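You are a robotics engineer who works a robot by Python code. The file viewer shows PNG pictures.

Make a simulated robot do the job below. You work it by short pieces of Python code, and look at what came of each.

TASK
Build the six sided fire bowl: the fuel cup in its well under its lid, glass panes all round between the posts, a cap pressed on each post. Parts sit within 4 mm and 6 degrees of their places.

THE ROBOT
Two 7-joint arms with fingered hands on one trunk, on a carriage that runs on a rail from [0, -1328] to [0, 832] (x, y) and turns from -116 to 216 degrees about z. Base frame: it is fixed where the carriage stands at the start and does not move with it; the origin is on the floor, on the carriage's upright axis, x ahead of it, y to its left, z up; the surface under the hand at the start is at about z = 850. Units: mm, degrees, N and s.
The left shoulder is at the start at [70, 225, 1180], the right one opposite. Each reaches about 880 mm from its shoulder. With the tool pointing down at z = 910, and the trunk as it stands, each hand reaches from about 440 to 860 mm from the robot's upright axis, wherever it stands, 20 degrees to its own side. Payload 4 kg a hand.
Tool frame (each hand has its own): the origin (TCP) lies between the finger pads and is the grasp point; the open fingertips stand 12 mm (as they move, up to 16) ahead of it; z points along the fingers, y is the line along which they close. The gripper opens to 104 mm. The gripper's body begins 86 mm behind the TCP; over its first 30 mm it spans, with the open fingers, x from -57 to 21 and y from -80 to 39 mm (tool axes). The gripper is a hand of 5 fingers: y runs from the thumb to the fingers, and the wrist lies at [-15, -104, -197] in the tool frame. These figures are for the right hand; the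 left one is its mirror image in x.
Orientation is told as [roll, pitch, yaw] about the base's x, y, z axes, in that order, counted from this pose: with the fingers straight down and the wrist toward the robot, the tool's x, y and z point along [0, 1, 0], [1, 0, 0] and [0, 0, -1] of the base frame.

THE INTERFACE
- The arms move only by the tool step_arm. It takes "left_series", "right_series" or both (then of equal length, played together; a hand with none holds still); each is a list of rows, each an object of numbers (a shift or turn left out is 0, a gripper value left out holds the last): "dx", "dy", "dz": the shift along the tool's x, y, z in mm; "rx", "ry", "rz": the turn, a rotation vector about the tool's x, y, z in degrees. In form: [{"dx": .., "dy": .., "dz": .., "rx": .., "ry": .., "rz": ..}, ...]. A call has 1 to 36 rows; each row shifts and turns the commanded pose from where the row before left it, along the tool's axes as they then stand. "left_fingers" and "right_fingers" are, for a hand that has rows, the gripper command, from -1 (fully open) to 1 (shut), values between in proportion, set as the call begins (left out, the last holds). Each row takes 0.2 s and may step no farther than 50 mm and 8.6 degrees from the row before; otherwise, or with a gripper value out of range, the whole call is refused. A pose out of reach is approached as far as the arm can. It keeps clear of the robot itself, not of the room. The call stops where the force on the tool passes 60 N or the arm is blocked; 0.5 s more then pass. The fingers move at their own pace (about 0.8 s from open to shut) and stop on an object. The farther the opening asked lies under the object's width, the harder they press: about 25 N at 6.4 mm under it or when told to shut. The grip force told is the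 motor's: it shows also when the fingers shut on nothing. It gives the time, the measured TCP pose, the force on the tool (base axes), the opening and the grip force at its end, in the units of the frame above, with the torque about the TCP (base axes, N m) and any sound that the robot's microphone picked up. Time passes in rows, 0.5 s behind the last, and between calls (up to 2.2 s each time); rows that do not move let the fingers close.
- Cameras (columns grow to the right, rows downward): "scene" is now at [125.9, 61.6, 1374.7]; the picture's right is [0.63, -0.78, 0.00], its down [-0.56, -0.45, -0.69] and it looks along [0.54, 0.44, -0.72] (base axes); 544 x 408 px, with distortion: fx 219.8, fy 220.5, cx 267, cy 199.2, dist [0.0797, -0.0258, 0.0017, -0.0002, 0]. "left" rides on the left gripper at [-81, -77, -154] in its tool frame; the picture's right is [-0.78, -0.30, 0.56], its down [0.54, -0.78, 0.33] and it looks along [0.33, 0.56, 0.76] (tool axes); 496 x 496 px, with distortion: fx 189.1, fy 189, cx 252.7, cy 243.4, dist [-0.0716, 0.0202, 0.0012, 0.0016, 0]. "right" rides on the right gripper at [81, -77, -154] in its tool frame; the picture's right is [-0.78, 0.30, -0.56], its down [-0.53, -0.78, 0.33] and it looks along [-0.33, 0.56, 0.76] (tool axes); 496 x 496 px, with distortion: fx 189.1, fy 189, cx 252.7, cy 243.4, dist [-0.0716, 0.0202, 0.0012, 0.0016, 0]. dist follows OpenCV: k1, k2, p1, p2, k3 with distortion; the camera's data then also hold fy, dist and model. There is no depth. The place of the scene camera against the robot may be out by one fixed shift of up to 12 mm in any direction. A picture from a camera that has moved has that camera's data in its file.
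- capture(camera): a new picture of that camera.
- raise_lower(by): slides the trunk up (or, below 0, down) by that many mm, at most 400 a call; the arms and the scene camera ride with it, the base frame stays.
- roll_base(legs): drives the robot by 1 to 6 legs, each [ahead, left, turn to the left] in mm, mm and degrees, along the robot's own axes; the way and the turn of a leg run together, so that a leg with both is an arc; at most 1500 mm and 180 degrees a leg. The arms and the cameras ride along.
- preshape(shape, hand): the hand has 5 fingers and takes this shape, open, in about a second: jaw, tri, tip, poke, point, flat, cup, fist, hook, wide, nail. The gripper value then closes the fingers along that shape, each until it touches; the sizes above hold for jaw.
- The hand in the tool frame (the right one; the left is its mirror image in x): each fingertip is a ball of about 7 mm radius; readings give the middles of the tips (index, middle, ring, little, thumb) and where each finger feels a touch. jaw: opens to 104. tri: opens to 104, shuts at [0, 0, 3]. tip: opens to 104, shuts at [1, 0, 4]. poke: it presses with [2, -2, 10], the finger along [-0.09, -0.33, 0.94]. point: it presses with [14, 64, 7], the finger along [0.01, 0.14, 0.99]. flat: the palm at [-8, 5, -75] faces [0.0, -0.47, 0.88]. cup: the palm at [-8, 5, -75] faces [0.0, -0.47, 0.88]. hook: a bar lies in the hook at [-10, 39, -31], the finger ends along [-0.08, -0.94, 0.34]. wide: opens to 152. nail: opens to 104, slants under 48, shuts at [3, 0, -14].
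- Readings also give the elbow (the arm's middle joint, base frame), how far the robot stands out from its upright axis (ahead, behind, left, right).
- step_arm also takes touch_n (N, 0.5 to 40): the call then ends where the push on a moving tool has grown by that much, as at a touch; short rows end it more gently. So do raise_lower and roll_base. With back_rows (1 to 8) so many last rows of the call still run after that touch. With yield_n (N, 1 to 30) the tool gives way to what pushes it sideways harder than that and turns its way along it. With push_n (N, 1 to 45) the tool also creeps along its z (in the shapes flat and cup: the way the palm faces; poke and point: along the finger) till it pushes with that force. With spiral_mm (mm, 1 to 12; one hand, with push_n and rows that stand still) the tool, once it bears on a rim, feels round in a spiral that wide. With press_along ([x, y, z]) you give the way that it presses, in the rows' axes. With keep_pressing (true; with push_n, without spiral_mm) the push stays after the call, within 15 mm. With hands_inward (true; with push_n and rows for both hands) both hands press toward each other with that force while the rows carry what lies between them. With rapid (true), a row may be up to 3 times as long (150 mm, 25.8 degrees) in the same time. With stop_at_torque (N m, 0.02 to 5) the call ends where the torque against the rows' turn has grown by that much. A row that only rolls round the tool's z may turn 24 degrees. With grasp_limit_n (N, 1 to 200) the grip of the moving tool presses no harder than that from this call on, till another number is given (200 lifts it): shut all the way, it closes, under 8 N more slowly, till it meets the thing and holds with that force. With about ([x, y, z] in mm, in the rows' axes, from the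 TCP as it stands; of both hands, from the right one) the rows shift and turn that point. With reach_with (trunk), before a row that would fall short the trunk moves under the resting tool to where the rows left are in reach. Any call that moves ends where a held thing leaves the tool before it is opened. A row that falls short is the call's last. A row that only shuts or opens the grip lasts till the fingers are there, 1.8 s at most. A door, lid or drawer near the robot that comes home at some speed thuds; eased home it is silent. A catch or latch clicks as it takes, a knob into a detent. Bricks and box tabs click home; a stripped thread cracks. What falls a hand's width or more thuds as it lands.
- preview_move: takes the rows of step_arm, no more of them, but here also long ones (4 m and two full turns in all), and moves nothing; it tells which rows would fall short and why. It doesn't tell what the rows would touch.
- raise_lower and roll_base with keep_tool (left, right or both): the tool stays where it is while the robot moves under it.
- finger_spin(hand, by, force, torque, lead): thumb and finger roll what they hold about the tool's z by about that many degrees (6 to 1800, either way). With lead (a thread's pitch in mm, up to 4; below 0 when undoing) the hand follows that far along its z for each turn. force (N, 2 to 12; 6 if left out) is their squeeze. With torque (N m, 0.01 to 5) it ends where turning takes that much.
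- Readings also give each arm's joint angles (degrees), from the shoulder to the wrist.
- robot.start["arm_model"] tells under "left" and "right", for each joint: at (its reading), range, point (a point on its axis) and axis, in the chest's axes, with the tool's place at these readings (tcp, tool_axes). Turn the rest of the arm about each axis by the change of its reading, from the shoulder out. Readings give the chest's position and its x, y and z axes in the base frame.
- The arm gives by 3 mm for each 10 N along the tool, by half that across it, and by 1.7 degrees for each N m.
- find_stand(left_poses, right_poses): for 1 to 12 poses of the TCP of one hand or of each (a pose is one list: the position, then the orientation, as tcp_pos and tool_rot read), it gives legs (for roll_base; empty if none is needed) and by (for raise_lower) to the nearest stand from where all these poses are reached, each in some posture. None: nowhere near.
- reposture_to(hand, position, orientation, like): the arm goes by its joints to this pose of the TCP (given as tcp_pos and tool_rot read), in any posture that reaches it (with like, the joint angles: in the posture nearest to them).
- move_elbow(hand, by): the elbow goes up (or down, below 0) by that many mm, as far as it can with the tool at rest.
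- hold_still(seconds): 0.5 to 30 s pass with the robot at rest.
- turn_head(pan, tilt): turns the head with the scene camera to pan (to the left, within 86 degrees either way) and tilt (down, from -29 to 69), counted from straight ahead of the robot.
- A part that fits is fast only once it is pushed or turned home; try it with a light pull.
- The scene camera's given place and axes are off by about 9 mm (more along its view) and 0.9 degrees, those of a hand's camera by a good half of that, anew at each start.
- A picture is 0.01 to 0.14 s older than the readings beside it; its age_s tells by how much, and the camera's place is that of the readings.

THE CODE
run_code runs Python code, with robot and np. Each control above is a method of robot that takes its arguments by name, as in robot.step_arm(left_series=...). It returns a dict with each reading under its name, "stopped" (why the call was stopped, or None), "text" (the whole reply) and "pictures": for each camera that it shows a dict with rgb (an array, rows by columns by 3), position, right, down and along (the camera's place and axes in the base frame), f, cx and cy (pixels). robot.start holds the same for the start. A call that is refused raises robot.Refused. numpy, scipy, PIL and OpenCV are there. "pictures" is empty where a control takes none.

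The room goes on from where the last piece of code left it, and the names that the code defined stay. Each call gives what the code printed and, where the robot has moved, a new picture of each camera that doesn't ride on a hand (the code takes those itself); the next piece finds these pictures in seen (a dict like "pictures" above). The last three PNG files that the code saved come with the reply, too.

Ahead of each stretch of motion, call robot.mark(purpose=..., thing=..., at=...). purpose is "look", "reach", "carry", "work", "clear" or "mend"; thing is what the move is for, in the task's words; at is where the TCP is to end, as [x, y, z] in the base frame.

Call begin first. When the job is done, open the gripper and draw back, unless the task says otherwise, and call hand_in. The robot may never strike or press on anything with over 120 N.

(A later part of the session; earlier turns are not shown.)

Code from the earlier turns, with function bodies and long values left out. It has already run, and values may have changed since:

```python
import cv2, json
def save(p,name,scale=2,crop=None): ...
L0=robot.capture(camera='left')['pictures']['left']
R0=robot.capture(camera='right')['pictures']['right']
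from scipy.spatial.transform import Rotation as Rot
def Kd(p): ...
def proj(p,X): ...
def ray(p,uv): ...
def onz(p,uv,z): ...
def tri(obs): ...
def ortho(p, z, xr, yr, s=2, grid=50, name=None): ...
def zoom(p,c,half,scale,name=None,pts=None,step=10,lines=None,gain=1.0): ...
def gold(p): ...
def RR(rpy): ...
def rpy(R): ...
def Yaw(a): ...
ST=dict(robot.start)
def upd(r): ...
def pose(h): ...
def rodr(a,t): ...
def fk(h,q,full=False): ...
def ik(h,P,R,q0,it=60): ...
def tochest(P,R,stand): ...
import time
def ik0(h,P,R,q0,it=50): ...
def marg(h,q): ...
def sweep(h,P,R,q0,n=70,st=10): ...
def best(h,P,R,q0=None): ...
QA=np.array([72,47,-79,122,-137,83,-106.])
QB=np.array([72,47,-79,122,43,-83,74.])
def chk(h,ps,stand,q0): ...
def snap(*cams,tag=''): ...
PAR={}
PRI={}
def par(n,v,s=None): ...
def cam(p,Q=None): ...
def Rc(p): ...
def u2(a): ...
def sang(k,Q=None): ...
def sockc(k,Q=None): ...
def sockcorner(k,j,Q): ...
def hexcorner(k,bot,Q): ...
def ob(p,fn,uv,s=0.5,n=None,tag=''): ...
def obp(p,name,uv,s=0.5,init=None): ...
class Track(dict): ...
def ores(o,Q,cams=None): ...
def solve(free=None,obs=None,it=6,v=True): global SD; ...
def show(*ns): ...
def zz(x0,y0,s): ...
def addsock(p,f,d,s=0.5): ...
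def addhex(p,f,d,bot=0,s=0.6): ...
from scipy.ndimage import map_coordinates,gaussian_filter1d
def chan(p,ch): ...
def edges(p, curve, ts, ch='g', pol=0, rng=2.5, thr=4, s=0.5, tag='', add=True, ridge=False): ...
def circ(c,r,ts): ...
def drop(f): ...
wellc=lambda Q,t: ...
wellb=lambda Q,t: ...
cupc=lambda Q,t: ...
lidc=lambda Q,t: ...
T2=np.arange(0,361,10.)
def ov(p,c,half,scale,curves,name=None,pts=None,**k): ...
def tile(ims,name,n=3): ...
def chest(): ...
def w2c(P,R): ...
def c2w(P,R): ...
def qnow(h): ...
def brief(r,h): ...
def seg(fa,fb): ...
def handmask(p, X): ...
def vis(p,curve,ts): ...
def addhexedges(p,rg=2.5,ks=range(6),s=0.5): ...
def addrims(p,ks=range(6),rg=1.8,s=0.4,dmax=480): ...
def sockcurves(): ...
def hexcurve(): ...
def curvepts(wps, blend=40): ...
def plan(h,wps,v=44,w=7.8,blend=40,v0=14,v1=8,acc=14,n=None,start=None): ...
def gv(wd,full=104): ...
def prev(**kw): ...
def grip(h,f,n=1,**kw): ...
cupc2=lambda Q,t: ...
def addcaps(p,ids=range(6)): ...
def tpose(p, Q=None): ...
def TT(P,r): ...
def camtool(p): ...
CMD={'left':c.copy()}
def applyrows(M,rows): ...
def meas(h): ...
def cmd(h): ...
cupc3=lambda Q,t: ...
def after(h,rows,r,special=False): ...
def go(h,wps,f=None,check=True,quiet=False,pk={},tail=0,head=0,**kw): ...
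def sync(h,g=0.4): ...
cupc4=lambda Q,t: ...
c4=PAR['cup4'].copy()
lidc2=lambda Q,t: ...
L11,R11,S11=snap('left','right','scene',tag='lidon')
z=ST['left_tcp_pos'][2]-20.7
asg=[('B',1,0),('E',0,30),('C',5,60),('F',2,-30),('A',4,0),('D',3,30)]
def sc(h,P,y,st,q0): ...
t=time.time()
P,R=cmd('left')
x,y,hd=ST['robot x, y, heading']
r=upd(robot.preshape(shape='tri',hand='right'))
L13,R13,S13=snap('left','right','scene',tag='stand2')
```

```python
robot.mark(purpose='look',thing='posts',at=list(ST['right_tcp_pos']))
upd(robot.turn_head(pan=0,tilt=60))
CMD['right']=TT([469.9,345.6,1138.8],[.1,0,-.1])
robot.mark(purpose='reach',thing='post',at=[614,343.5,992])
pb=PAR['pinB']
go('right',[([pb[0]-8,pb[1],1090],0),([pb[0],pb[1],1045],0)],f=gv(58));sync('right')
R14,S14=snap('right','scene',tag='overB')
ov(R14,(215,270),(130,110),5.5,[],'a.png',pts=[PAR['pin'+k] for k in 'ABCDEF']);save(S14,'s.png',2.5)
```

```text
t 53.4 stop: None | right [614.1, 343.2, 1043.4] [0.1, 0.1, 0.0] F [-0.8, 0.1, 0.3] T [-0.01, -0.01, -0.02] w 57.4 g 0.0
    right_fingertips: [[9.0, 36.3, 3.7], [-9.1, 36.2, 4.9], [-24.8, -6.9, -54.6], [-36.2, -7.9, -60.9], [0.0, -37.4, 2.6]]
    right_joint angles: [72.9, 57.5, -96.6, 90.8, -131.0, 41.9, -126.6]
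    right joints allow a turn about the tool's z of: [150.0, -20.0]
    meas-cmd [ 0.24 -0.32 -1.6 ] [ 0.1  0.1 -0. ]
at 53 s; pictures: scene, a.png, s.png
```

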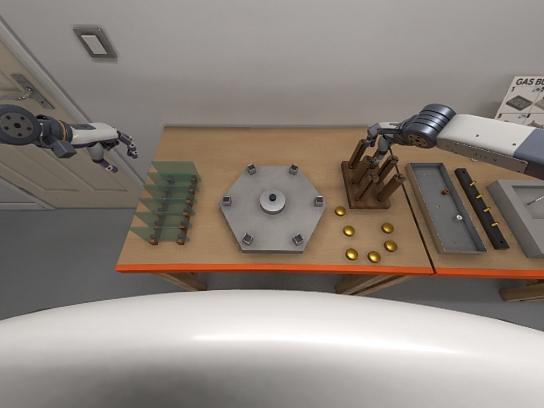

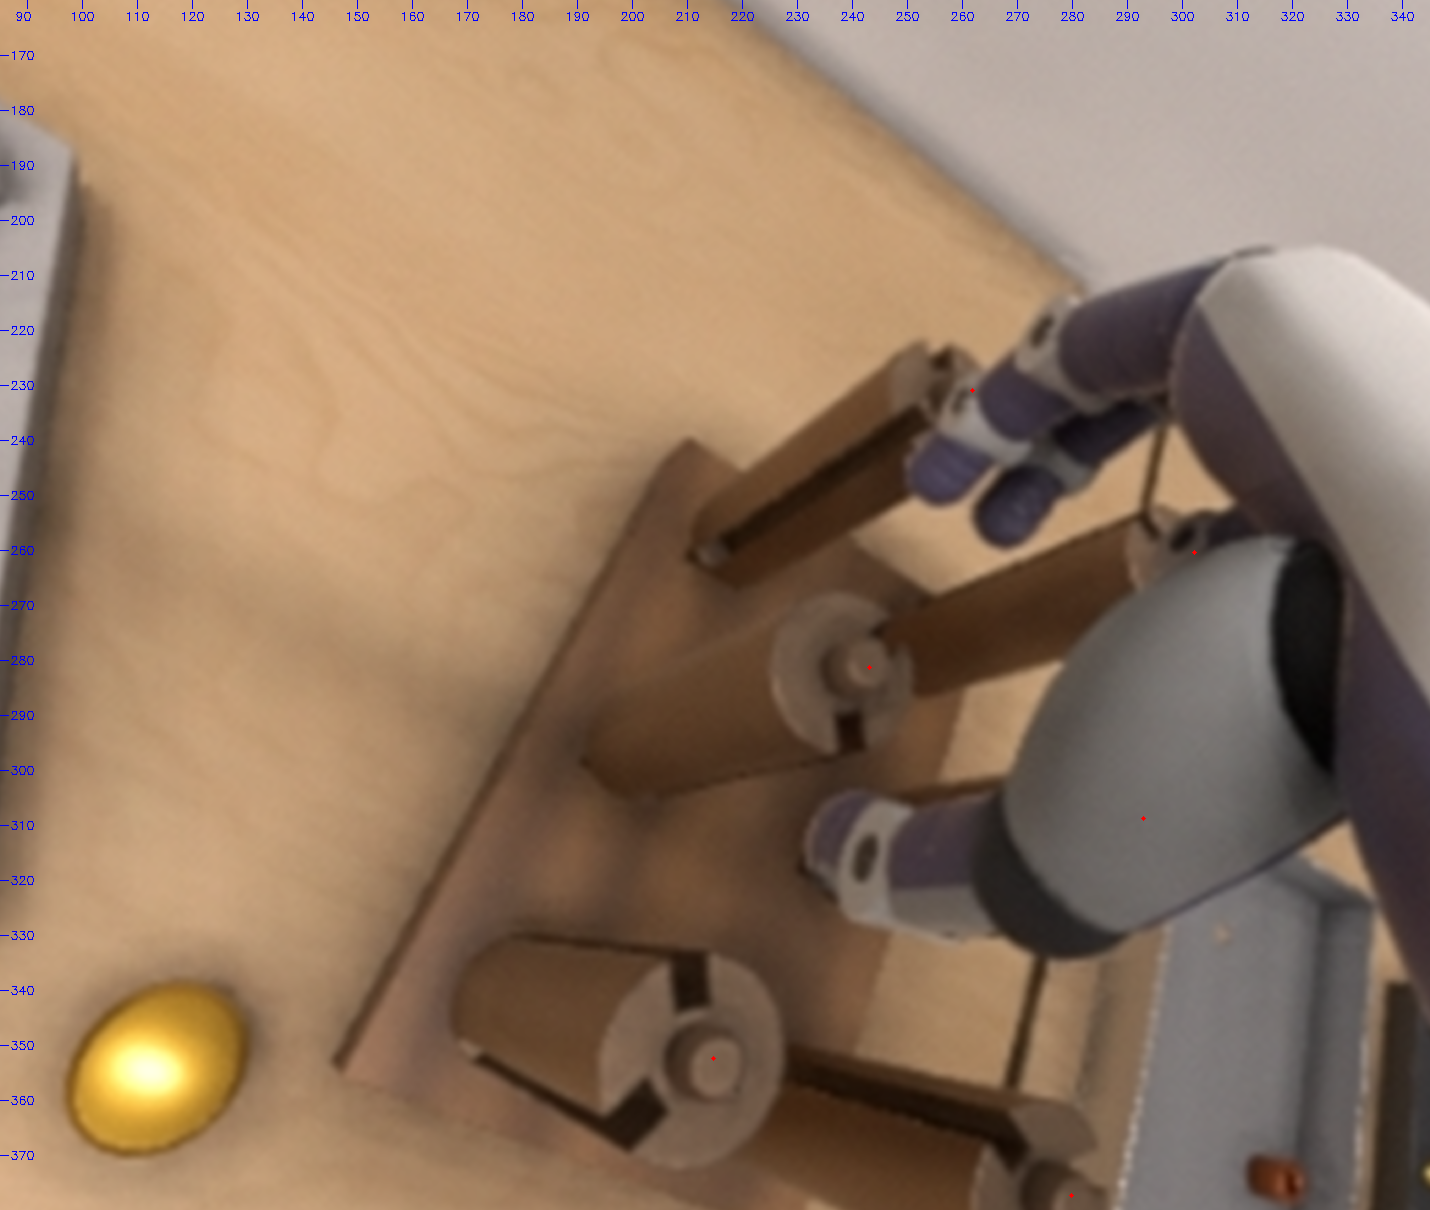

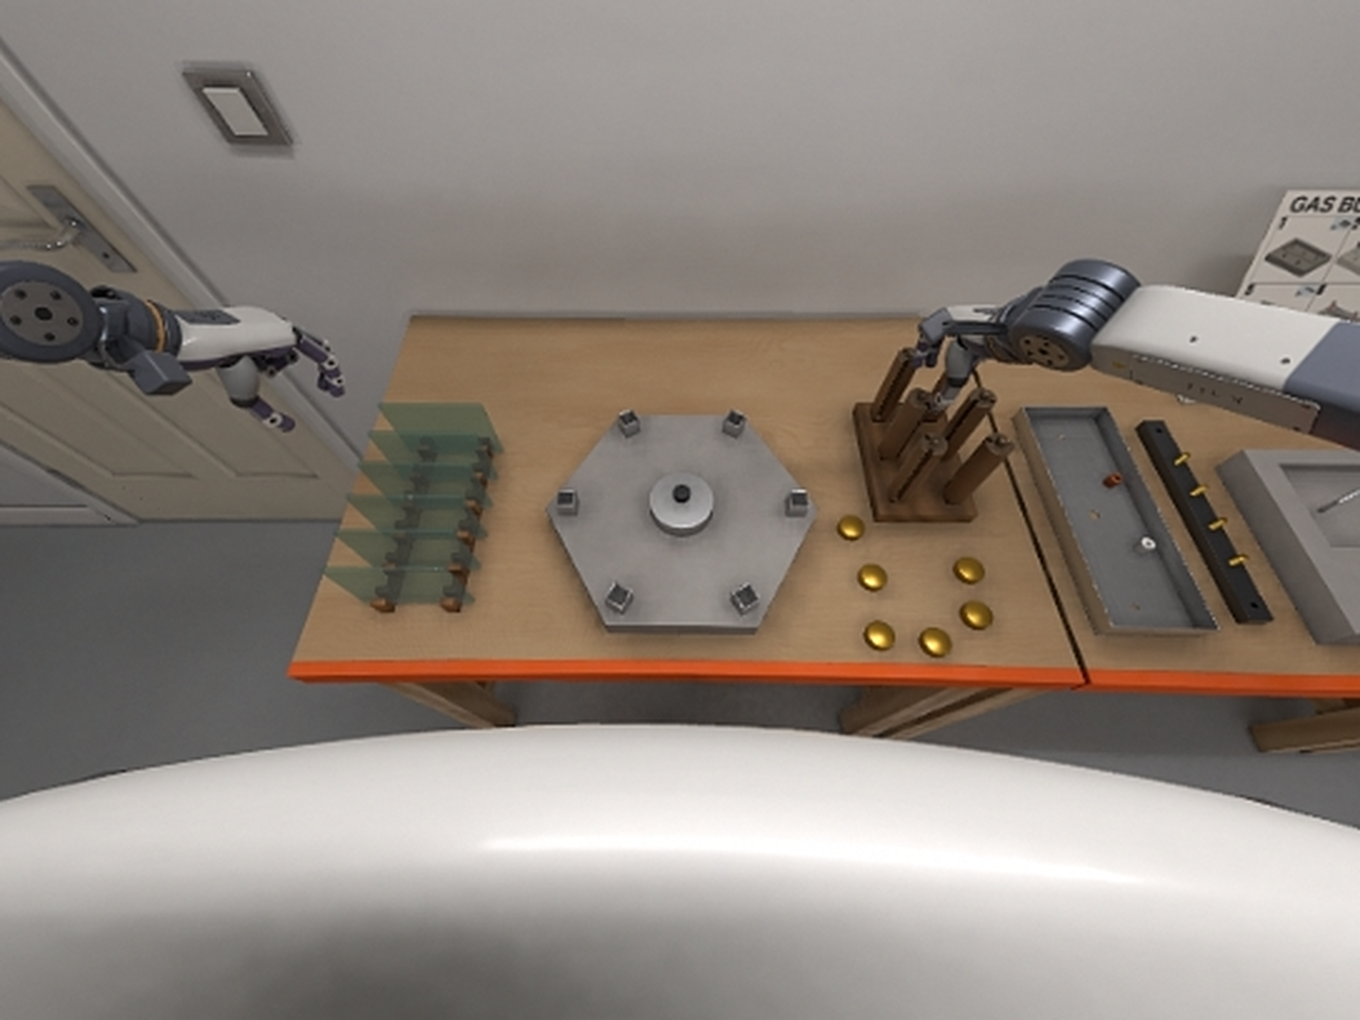

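```python
BIS=dict(A=90,B=270,C=90,D=0,E=180,F=0)
par('postd',[17.5,1010.5])
for k in 'ABCDEF':par('post'+k,PAR['pin'+k][:2])
def topc(k): return lambda Q,t:circ([*Q['post'+k],Q['postd'][1]],Q['postd'][0],t)
def nogroove(b,step=12,gap=20):
    t=np.arange(0,360,step);d1=abs((t-b-60+180)%360-180);d2=abs((t-b+60+180)%360-180);return t[(d1>gap)&(d2>gap)]
def postcurves(c,b,r=None,gw=3.5,gd=8):
    r=r or PAR['postd'][0];c=np.array(c,float);out=[circ(c,r,T2)]
    for a in(b-60,b+60):
        u=u2(a);v=u2(a+90);out.append(np.array([c+u*r+v*gw,c+u*gd+v*gw,c+u*gd-v*gw,c+u*r-v*gw]))
    return out
views=[(R0,'ABCDEF'),(L0,'ADE'),(R13,'ABCD'),(R14,'AB')]
for rg in(2.5,1.5):
    drop(lambda o:o[5]=='ptop' or any(o[0] is p for p in(R13,R14,L13,S13,S14)))
    for p,ks in views:
        for k in ks:edges(p,topc(k),nogroove(BIS[k]),'sat',1,rg,3,tag='ptop')
    for p in(R13,R14,L13,S13,S14):addhexedges(p,rg);addrims(p)
    for p in(R13,R14,S14):addcaps(p)
    solve()
show('postd',*['post'+k for k in 'ABCDEF'],'hex','hexd','sock','m_right','m_left')
def pc(k):return postcurves([*PAR['post'+k],PAR['postd'][1]],BIS[k])
ims=[ov(R14,[*PAR['post'+k],1010],22,10,pc(k)) for k in 'AB']+[ov(R0,[*PAR['post'+k],1010],22,10,pc(k)) for k in 'ABCDEF']+[ov(R13,[*PAR['postA'],1010],22,10,pc('A'))]
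tile(ims,'a.png')
```

```text
rms 0.75 n 1843
rms 0.61 n 1831
postd [  17.15 1009.37] +- [0.07 1.53]
postA [541.23 344.27] +- [0.77 0.75]
postB [616.02 344.63] +- [0.79 0.75]
postC [690.24 344.41] +- [0.97 0.89]
postD [541.31 264.62] +- [0.82 0.78]
postE [615.85 264.45] +- [0.89 0.81]
postF [690.15 265.46] +- [1.06 1.02]
hex [510.64 663.87   0.02] +- [0.67 0.67 0.05]
hexd [888.03 199.64 851.78] +- [1.51 0.17 1.52]
sock [164.6   12.28 918.56] +- [0.14 0.03 1.5 ]
m_right [-2.24 -0.17 -1.32  0.21 -0.18 -0.26] +- [1.14 0.92 1.24 0.05 0.07 0.05]
m_left [-0.63  1.15  3.86  0.3   0.11  0.24] +- [1.   0.85 1.25 0.05 0.05 0.05]
at 53 s; pictures: a.png
```

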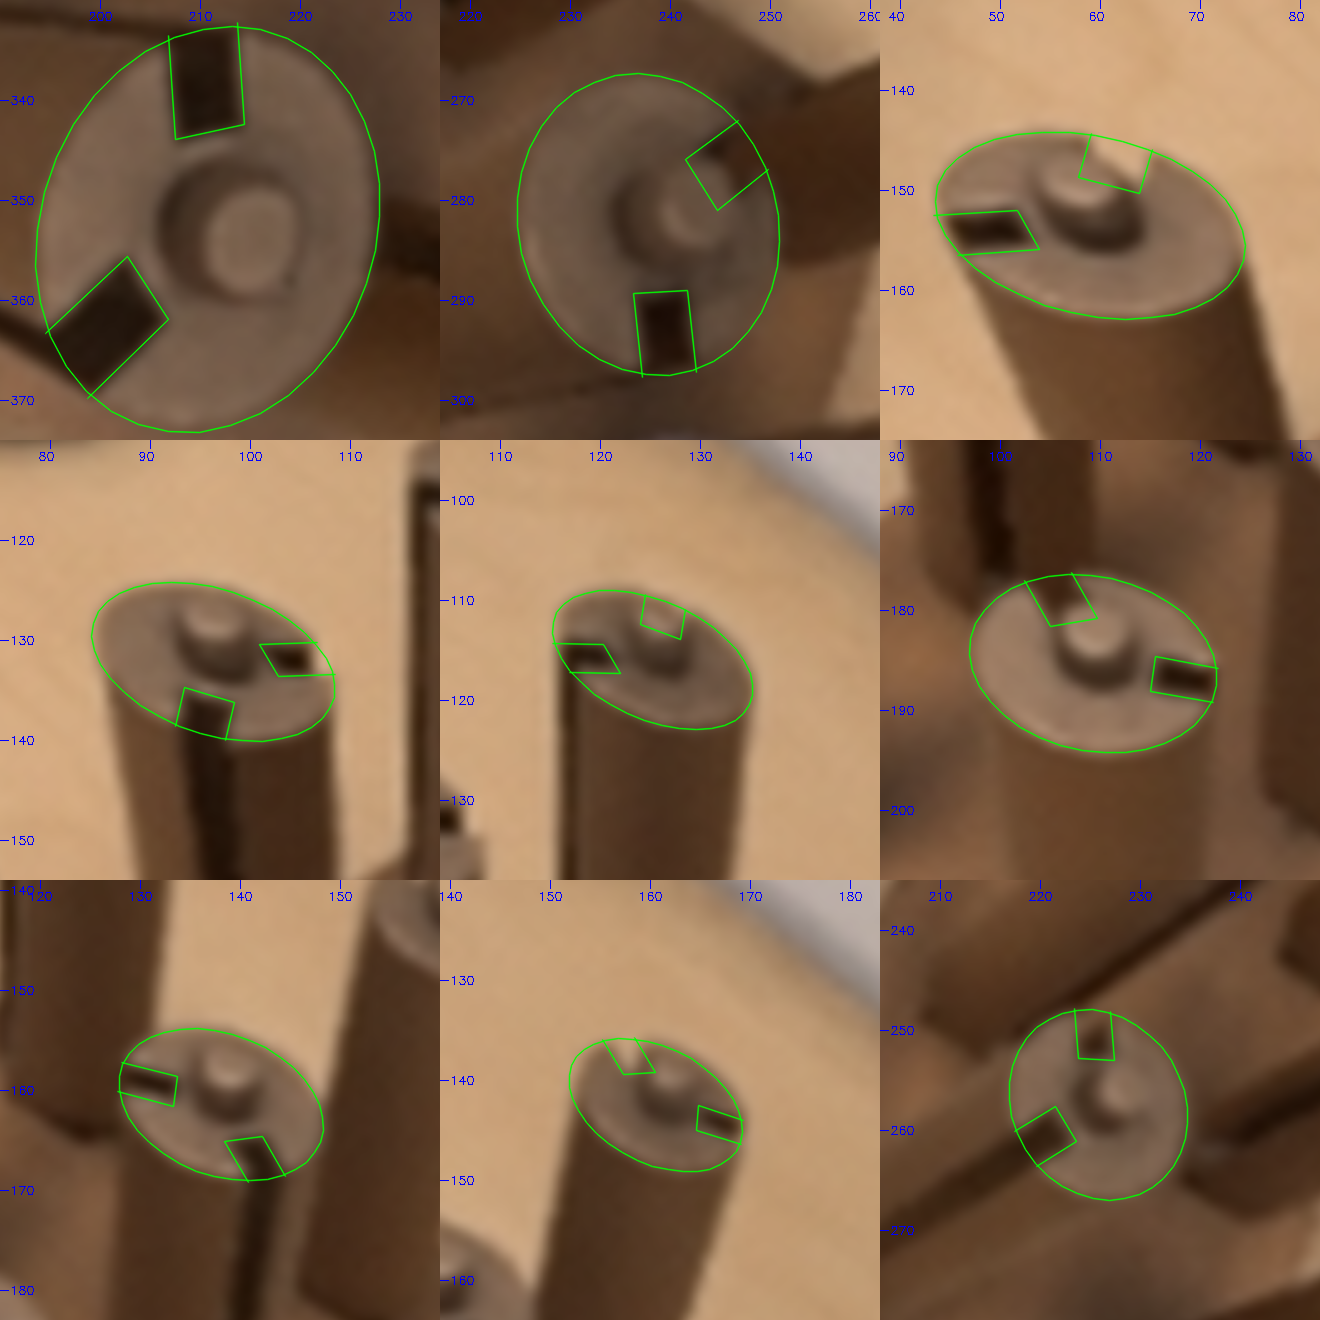

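```python
pb=np.array([616.0,344.5]);s1=sockc(1)
print(prev(right_series=plan('right',[([*pb,1030],-25),([*pb,990],-30),([*pb,1100],-30),([*s1[:2],1100],-30),([*s1[:2],1036],-30)],start=cmd('right')))[:300])
go('right',[([*pb,1022],-26),([*pb,990],-30)],pk=dict(v=25,v0=12,v1=5,acc=8,blend=10));sync('right')
R15=snap('right',tag='preB')
grip('right',1.0,grasp_limit_n=25)
R16=snap('right',tag='gripB')
tile([ov(p,(225,290),55,6.3,pc('B')+[circ([*pb,872],17,T2)]) for p in(R15,R16)],'a.png',2)
```

```text
every row is in reach
right fingertips at the last pose, as now bent (base frame): [[546.0, 819.0, 1033.0], [537.0, 803.0, 1033.0], [492.0, 811.0, 1092.0], [485.0, 802.0, 1098.0], [478.0, 847.0, 1034.0]]
t 55.2 stop: None | right [616.1, 344.0, 991.1] [0.3, 0.2, -30.1] F [-0.1, 0.1, 0.1] T [0.0, 0.03, 0.01] w 57.4 g 0.0
    right_fingertips: [[9.0, 36.3, 3.7], [-9.1, 36.2, 4.9], [-24.8, -6.9, -54.6], [-36.2, -7.9, -60.9], [0.0, -37.4, 2.6]]
    right_joint angles: [65.0, 48.4, -93.0, 85.9, -146.5, 60.4, -90.9]
    right joints allow a turn about the tool's z of: [110.0, -40.0]
    meas-cmd [ 0.1 -0.5  1.1] [ 0.36  0.02 -0.1 ]
t 57.0 stop: None | right [616.1, 343.8, 990.8] [0.2, 0.1, -30.0] F [0.2, -0.1, -0.2] T [-0.03, 0.01, 0.01] w 27.5 g 17.8
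    right_mean force: [-0.15, -0.02, -0.06]
    right_fingertips: [[7.8, 18.4, 3.5], [-8.2, 19.9, 3.8], [-24.6, -6.6, -58.4], [-37.1, -7.6, -62.6], [0.4, -22.0, 3.6]]
    right_touch: [[5.8, 14.4, 4.3], [-7.4, 15.6, 4.1], -, -, [-0.3, -17.1, 2.7]]
    right_joint angles: [65.0, 48.4, -93.1, 85.9, -146.5, 60.4, -90.9]
    right joints allow a turn about the tool's z of: [110.0, -40.0]
at 57 s; pictures: scene, a.png
```

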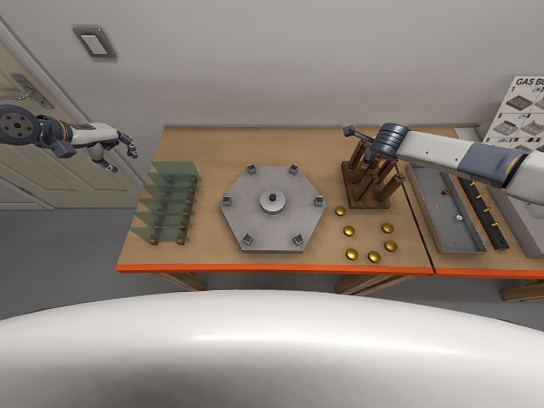

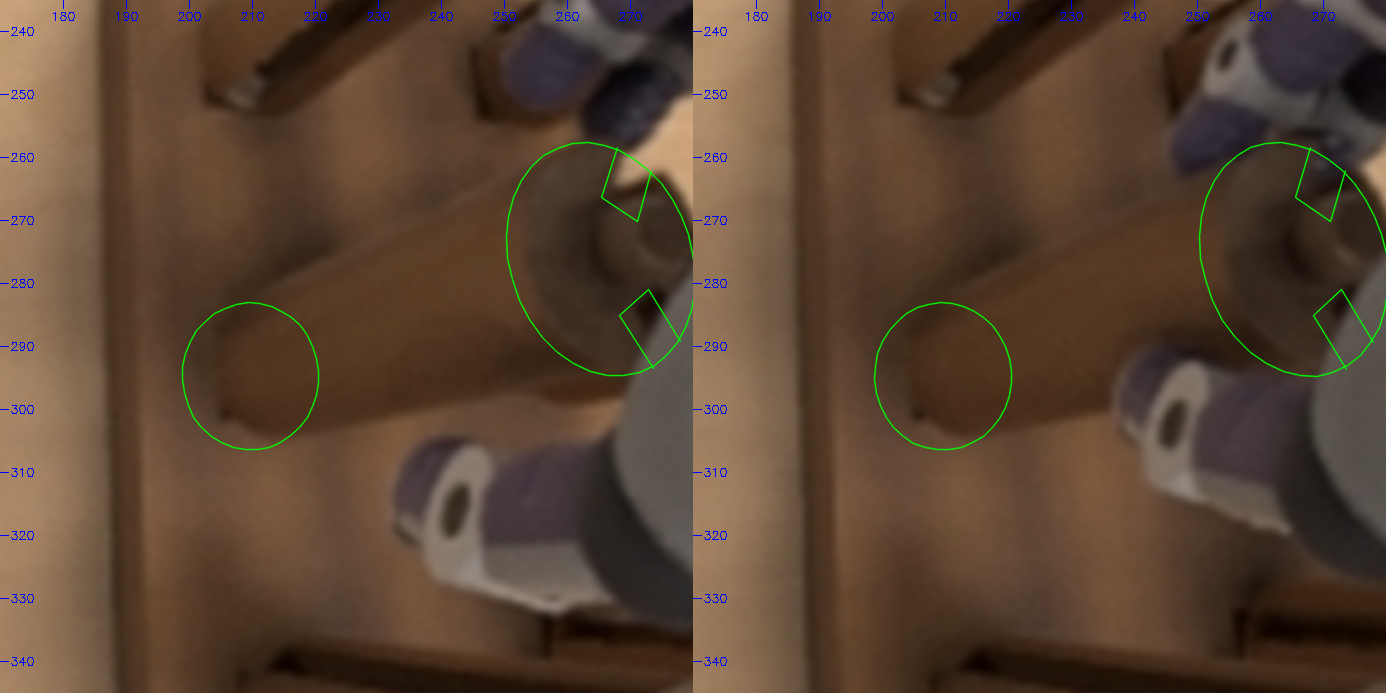

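```python
def tool2w(v,h='right'): M=0.5*(CMD[h]+meas(h));return M[:3,:3]@np.array(v,float)+M[:3,3]
w=tool2w([-.5,-.5,0]);print(w)
PRI['postB']=(w[:2].copy(),np.array([.7,.7]))
for rg in(3.5,2):
    drop(lambda o:o[0] is R15)
    edges(R15,topc('B'),[20,35,50,65,80,95,110,125,140,155,170],'sat',1,rg,2,tag='ptop');addhexedges(R15,rg);addrims(R15);addcaps(R15)
    edges(R15,topc('A'),nogroove(90),'sat',1,rg,3,tag='ptop');solve()
show('postd','postA','postB','hex','hexd','sock','m_right','m_left')
ov(R15,(225,320),(85,95),6,pc('A')+pc('B')+[circ([*PAR['postB'],872],17,T2)],'b.png')
s1=sockc(1);print(s1)
robot.mark(purpose='carry',thing='post',at=[s1[0],s1[1],1038])
P,R=cmd('right');G0=P.copy()
go('right',[([P[0],P[1],1105],-30),([*s1[:2],1105],-30),([*s1[:2],1068],-30)],pk=dict(blend=[55,25],v0=8,acc=10));sync('right')
R17,L17,S17=snap('right','left','scene',tag='hoverB')
tile([ov(R17,(225,290),55,6.3,sockcurves()),ov(L17,sockc(1)+[0,0,40],55,6.3,sockcurves())],'a.png',2)
```

```text
[615.39 343.87 990.62]
rms 0.64 n 1876
rms 0.62 n 1878
postd [  17.09 1009.89] +- [0.06 1.51]
postA [540.38 343.68] +- [0.49 0.48]
postB [615.01 343.93] +- [0.47 0.47]
hex [510.17 663.45   0.01] +- [0.48 0.47 0.04]
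hexd [887.97 199.74 851.74] +- [1.5  0.15 1.52]
sock [164.74  12.3  918.4 ] +- [0.12 0.03 1.49]
m_right [-2.43  0.71 -1.94  0.22 -0.11 -0.23] +- [0.99 0.72 1.19 0.05 0.06 0.05]
m_left [-0.17  1.29  3.4   0.32  0.11  0.25] +- [0.93 0.73 1.2  0.05 0.05 0.05]
[510.15 828.19 918.4 ]
t 61.3 stop: None | right [508.2, 829.6, 1068.4] [0.0, -0.4, -30.1] F [-1.1, -0.1, -2.4] T [0.03, -0.02, 0.01] w 23.6 g 24.5
    right_fingertips: [[7.7, 16.6, 2.7], [-10.2, 18.8, 3.3], [-25.1, -4.0, -63.8], [-36.3, -4.4, -69.1], [0.4, -22.0, 3.6]]
    right_touch: [[6.2, 13.8, 2.6], [-8.7, 16.1, 3.4], -, -, [-1.0, -18.1, 2.6]]
    right_joint angles: [71.9, -15.2, -98.1, 70.2, -138.4, 98.9, -62.8]
    right joints allow a turn about the tool's z of: [10.0, -100.0]
    meas-cmd [-1.94  1.41  0.39] [-0.2  -0.35 -0.1 ]
at 61 s; pictures: scene, b.png, a.png
```

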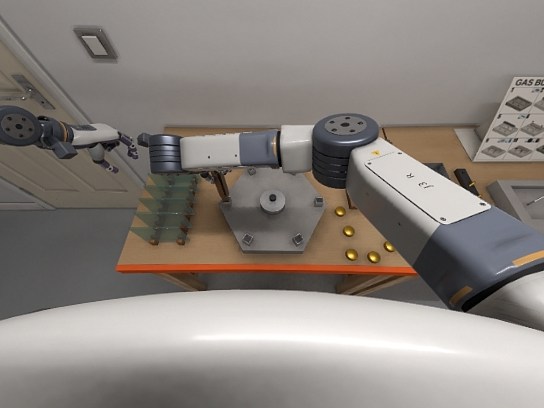

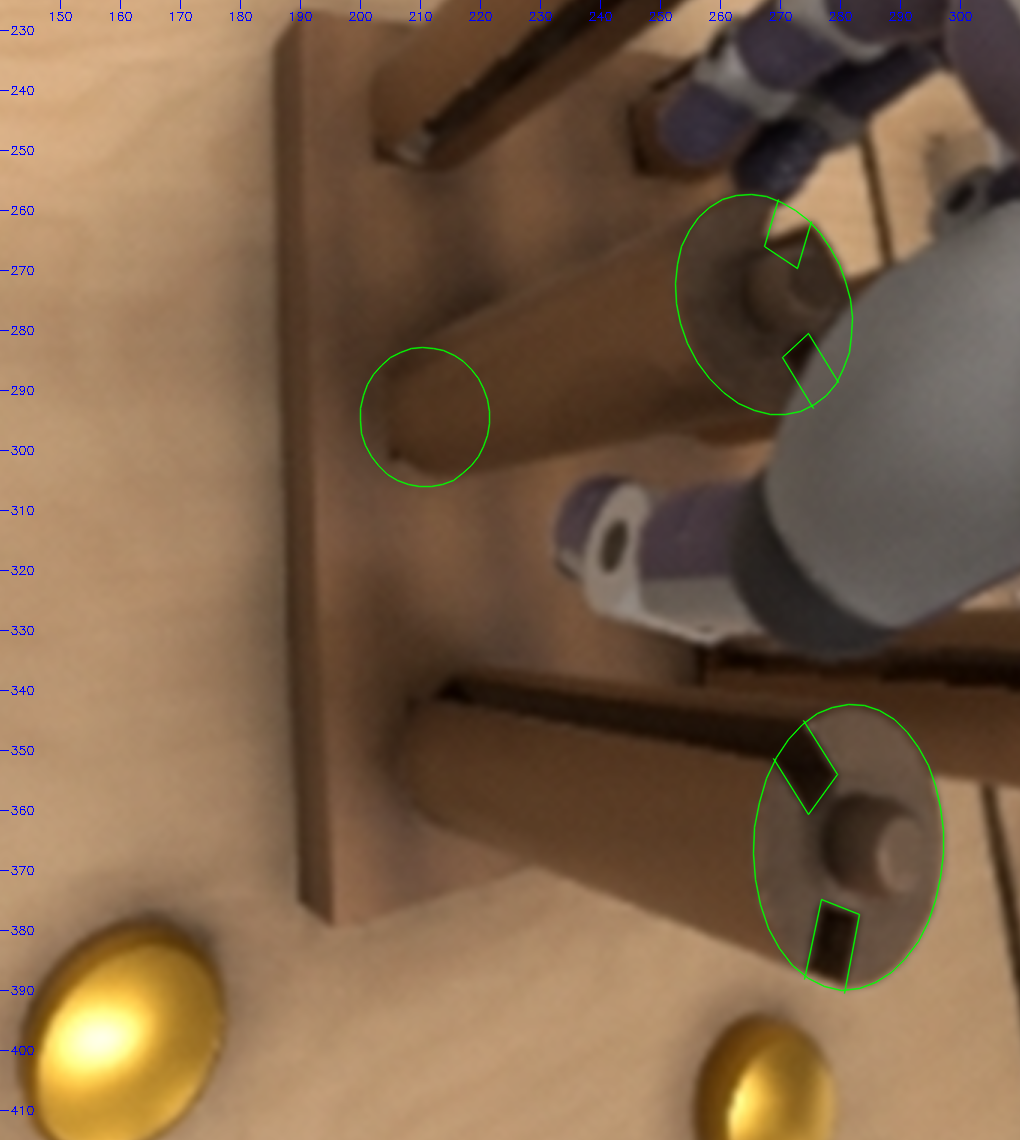

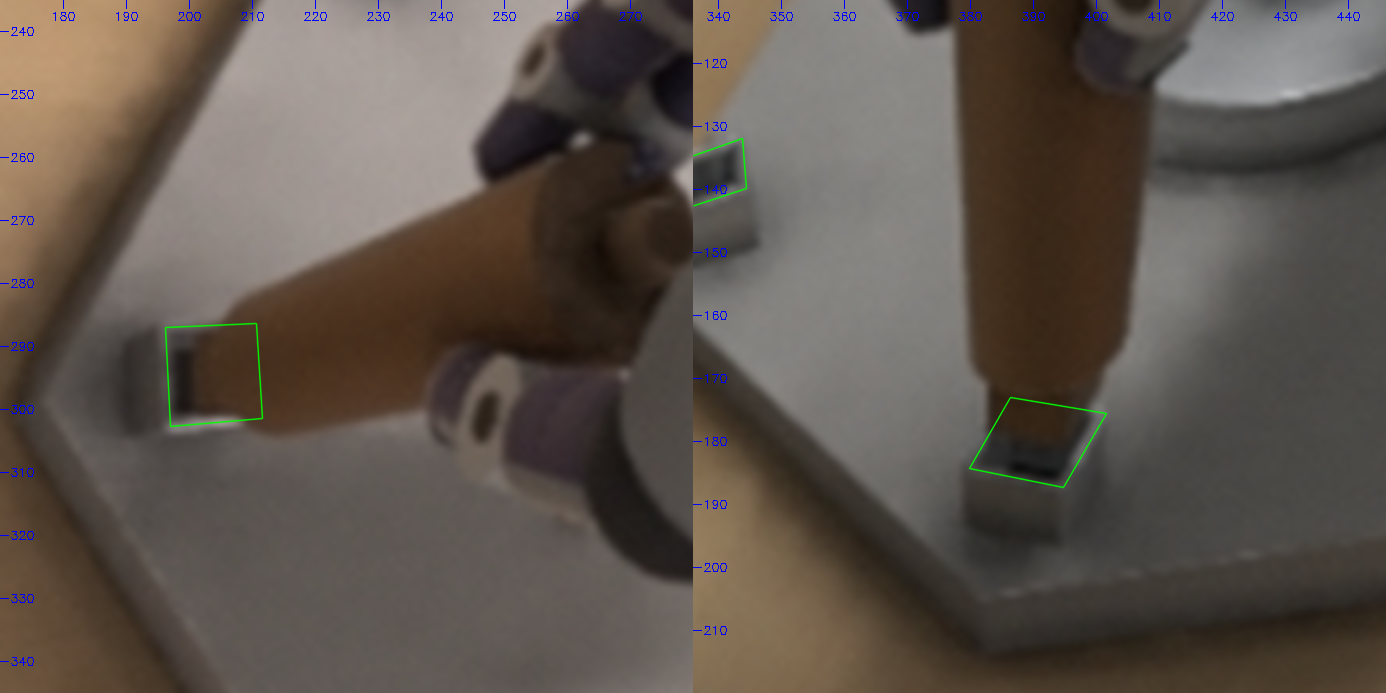

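```python
tile([zoom(R17,(207,294),22,16,gain=1.7,step=5),zoom(L17,(391,178),22,16,gain=1.7,step=5),zoom(R17,(266,276),28,12.5,gain=2.2,step=5),zoom(R16,(266,276),28,12.5,gain=2.2,step=5)],'a.png',2)
ov(L17,(390,110),(90,110),6,[],'b.png',gain=1.4);
```

```text
at 61 s; pictures: a.png, b.png
```

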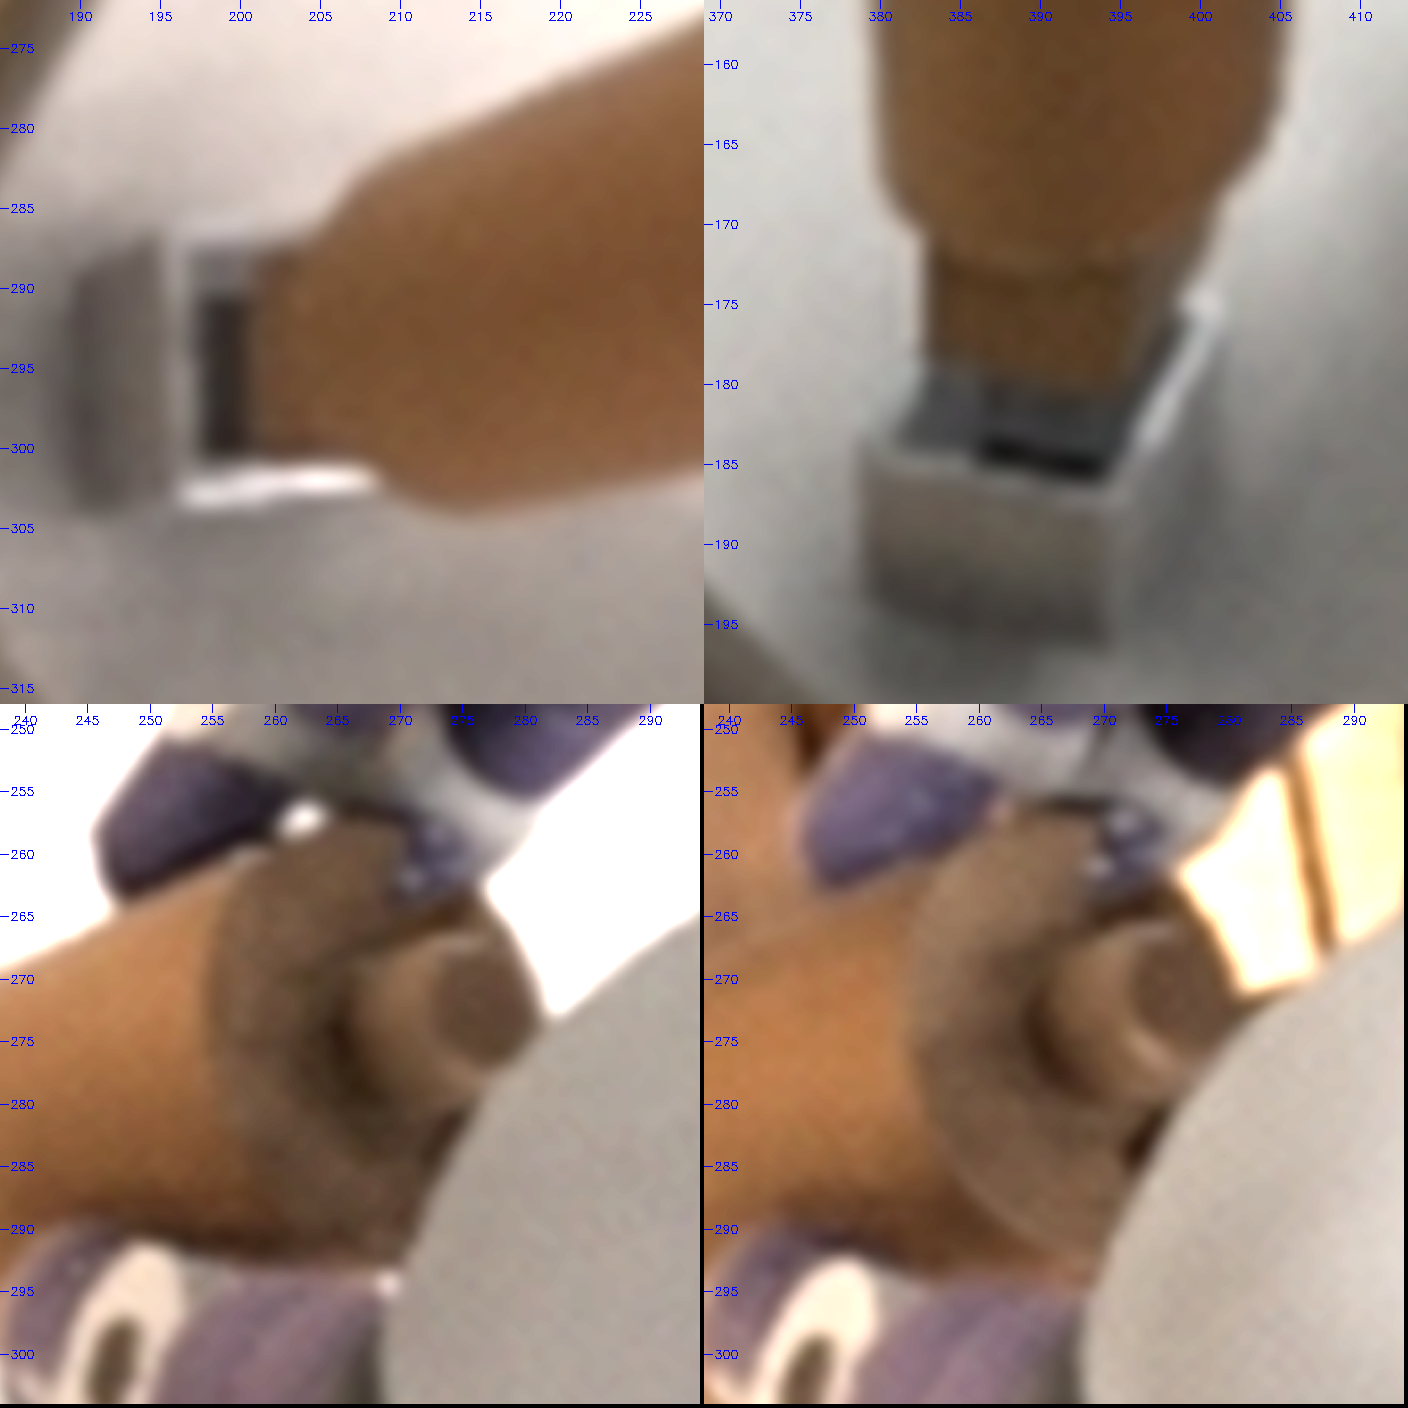

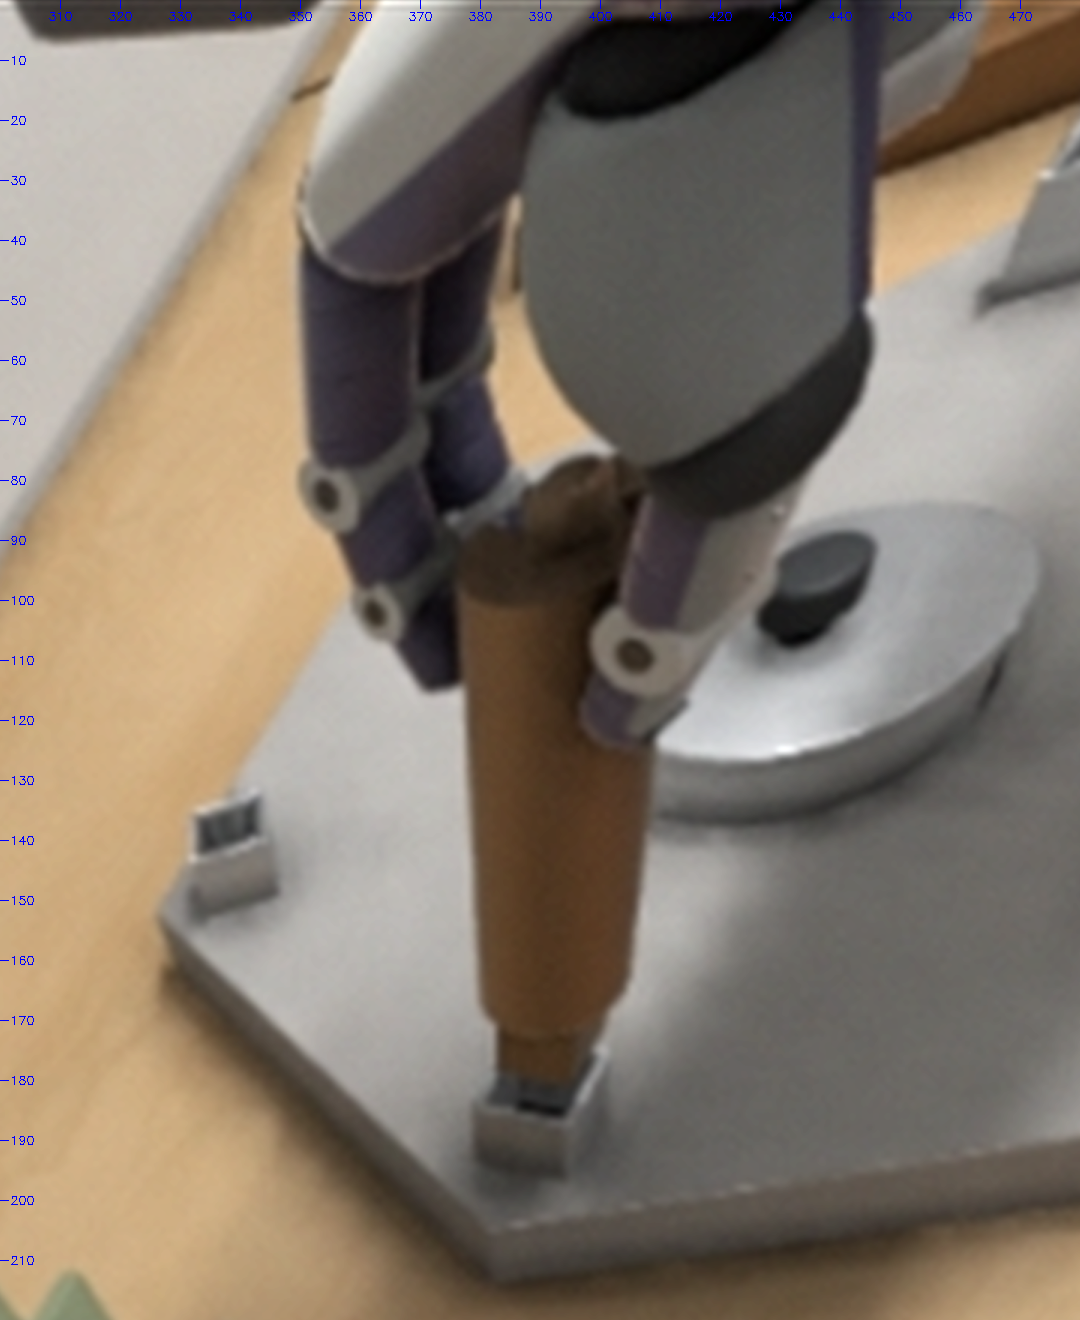

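```python
par('pdim',[10.2,27,158],[2,5,5])
def pframe(v):
    R=Rot.from_rotvec(np.radians([v[3],v[4],0])).as_matrix()@rodr([0,0,1],np.radians(v[5]));return v[:3],R
def ploc(name,f): # f(Q,t)-> local pts
    def c(Q,t):
        o,R=pframe(Q[name]);return f(Q,t)@R.T+o
    return c
def postmodel(name,p):
    cp=cam(p)['position'];o,R=pframe(PAR[name]);l=R.T@(cp-o);az=np.degrees(np.arctan2(l[1],l[0]));da=np.degrees(np.arccos(min(1,PAR['postd'][0]/np.hypot(l[0],l[1]))))
    cs=[]
    for a in(az+da,az-da):
        cs.append((ploc(name,lambda Q,t,a=a:Q['postd'][0]*u2(a)+np.outer(Q['pdim'][1]+t*(Q['pdim'][2]-Q['pdim'][1]),[0,0,1])),np.linspace(.04,.75,12)))
    cs.append((ploc(name,lambda Q,t:circ([0,0,Q['pdim'][1]],Q['postd'][0],t)),az+np.linspace(-80,80,13)))
    cn=lambda Q,j:Q['pdim'][0]*2**.5*u2(45+90*j)
    for j in range(4):
        cs.append((ploc(name,lambda Q,t,j=j:cn(Q,j)*(1-t[:,None])+cn(Q,j+1)*t[:,None]),np.linspace(.2,.8,5)))
        cs.append((ploc(name,lambda Q,t,j=j:cn(Q,j)+np.outer(t*Q['pdim'][1],[0,0,1])),np.linspace(.2,.7,3)))
    return cs
def posthulls(name,p):
    c=cam(p);o,R=pframe(PAR[name]);d=PAR['pdim'];r=PAR['postd'][0]
    body=np.vstack([circ([0,0,z],r,np.arange(0,360,5.)) for z in d[1:]]);ten=np.array([d[0]*2**.5*u2(45+90*j)+[0,0,z] for j in range(4) for z in(0,d[1])])
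    # undistorted hulls
    def nrm(X): q=(X@R.T+o-c['position'])@Rc(c);return (200*q[:,:2]/q[:,2:]).astype(np.float32)
    return [cv2.convexHull(nrm(X)) for X in(body,ten)],(lambda X:(lambda q:200*q[:,:2]/q[:,2:])((X-c['position'])@Rc(c)))
def addheld(p,name,rg=2,ch='sat',s=0.4):
    H,nf=posthulls(name,p);c=cam(p);I=chan(p,'sat');G=chan(p,'g');n=0;allp=[]
    for cv_,ts in postmodel(name,p):
        X=cv_(PAR,ts);q=nf(X);dd=np.array([max(cv2.pointPolygonTest(h,(float(a),float(b)),True) for h in H) for a,b in q])
        a=proj(c,X);t=proj(c,cv_(PAR,ts+1e-2))-a;t/=np.linalg.norm(t,axis=1)[:,None]+1e-12;nn=np.stack([-t[:,1],t[:,0]],1)
        f=lambda J,d:map_coordinates(J,[(a+d*nn)[:,1],(a+d*nn)[:,0]],order=1,mode='nearest')
        sa,sb=f(I,rg+.7),f(I,-rg-.7);ga,gb=f(G,1.5),f(G,-1.5)
        for pol in(1,-1):
            hi,lo=(sa,sb) if pol==1 else(sb,sa)
            ok=(dd<.15)&(hi>45)&(lo<28)&(lo>-6)
            if ch=='g':
                dg=(gb-ga)*pol;strong=ok&(dg>25)
                if strong.any():allp+=list(edges(p,cv_,ts[strong],'g',-pol,rg,4,s,name))
                ok&=~strong
            if ok.any():allp+=list(edges(p,cv_,ts[ok],'sat',pol,rg,4,s*(1.5 if ch=='g' else 1),name))
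    return np.array(allp)
def heldcurves(name):
    v=PAR[name];o,R=pframe(v);d=PAR['pdim'];r=PAR['postd'][0]
    cs=[circ([0,0,d[1]],r,T2),np.array([d[0]*2**.5*u2(45+90*j) for j in range(5)])]+postcurves([0,0,d[2]],0)
    return [c@R.T+o for c in cs]
def addtop(p,name,rg=2):
    cp=cam(p)['position'];o,R=pframe(PAR[name]);l=R.T@(cp-o);az=np.degrees(np.arctan2(l[1],l[0]))
    t=nogroove(0,10);t=t[abs((t-az+180)%360-180)<70]
    return edges(p,ploc(name,lambda Q,t:circ([0,0,Q['pdim'][2]],Q['postd'][0],t)),t,'sat',1,rg,3,.5,name)
P,R=pose('right')
par('hB',[P[0],P[1],P[2]+19.3-158,0,0,270],[5,5,5,2,2,3])
for rg,ch in((3,'sat'),(2,'sat'),(1.5,'g')):
    drop(lambda o:o[0] is R17 or o[0] is L17)
    E={}
    for p in(R17,L17):
        E[p['id']]=addheld(p,'hB',rg,ch);addtop(p,'hB',rg);addhexedges(p,min(rg,2.5),ks=(0,1));addrims(p,ks=(0,1,2,5))
    solve()
show('hB','pdim','postd','hex','sock','m_right');print(sockc(1),PAR['n%d'%R17['id']],PAR['n%d'%L17['id']])
def ovp(p,X,half,sc,cv_,E=None,gain=1.5): 
    c=cam(p);return zoom(p,proj(c,X),half,sc,lines=[proj(c,x) for x in cv_],pts=E,gain=gain,step=0)
tile([ovp(p,X,h,s_,heldcurves('hB')+sockcurves()[1:2],E[p['id']]) for X,h,s_ in((PAR['hB'][:3],22,15),(PAR['hB'][:3]+[0,0,100],60,5.5)) for p in(R17,L17)],'a.png',2)
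```

```text
rms 0.69 n 2029
rms 0.67 n 2036
rms 0.64 n 2031
hB [508.52 827.71 932.52   0.38  -0.62 271.65] +- [0.54 0.9  1.95 0.47 0.19 1.59]
pdim [  9.94  28.39 153.03] +- [0.23 1.08 1.7 ]
postd [  17.03 1009.53] +- [0.06 1.46]
hex [510.31 663.52   0.  ] +- [0.46 0.46 0.04]
sock [164.83  12.32 918.08] +- [0.11 0.03 1.43]
m_right [-2.29  0.7  -1.38  0.21 -0.15 -0.22] +- [0.95 0.69 1.15 0.05 0.06 0.04]
[510.3  828.35 918.08] [ 0.22 -0.63 -0.49 -0.02  0.    0.01] [-0.34  0.   -0.03  0.01  0.01 -0.  ]
at 61 s; pictures: a.png
```

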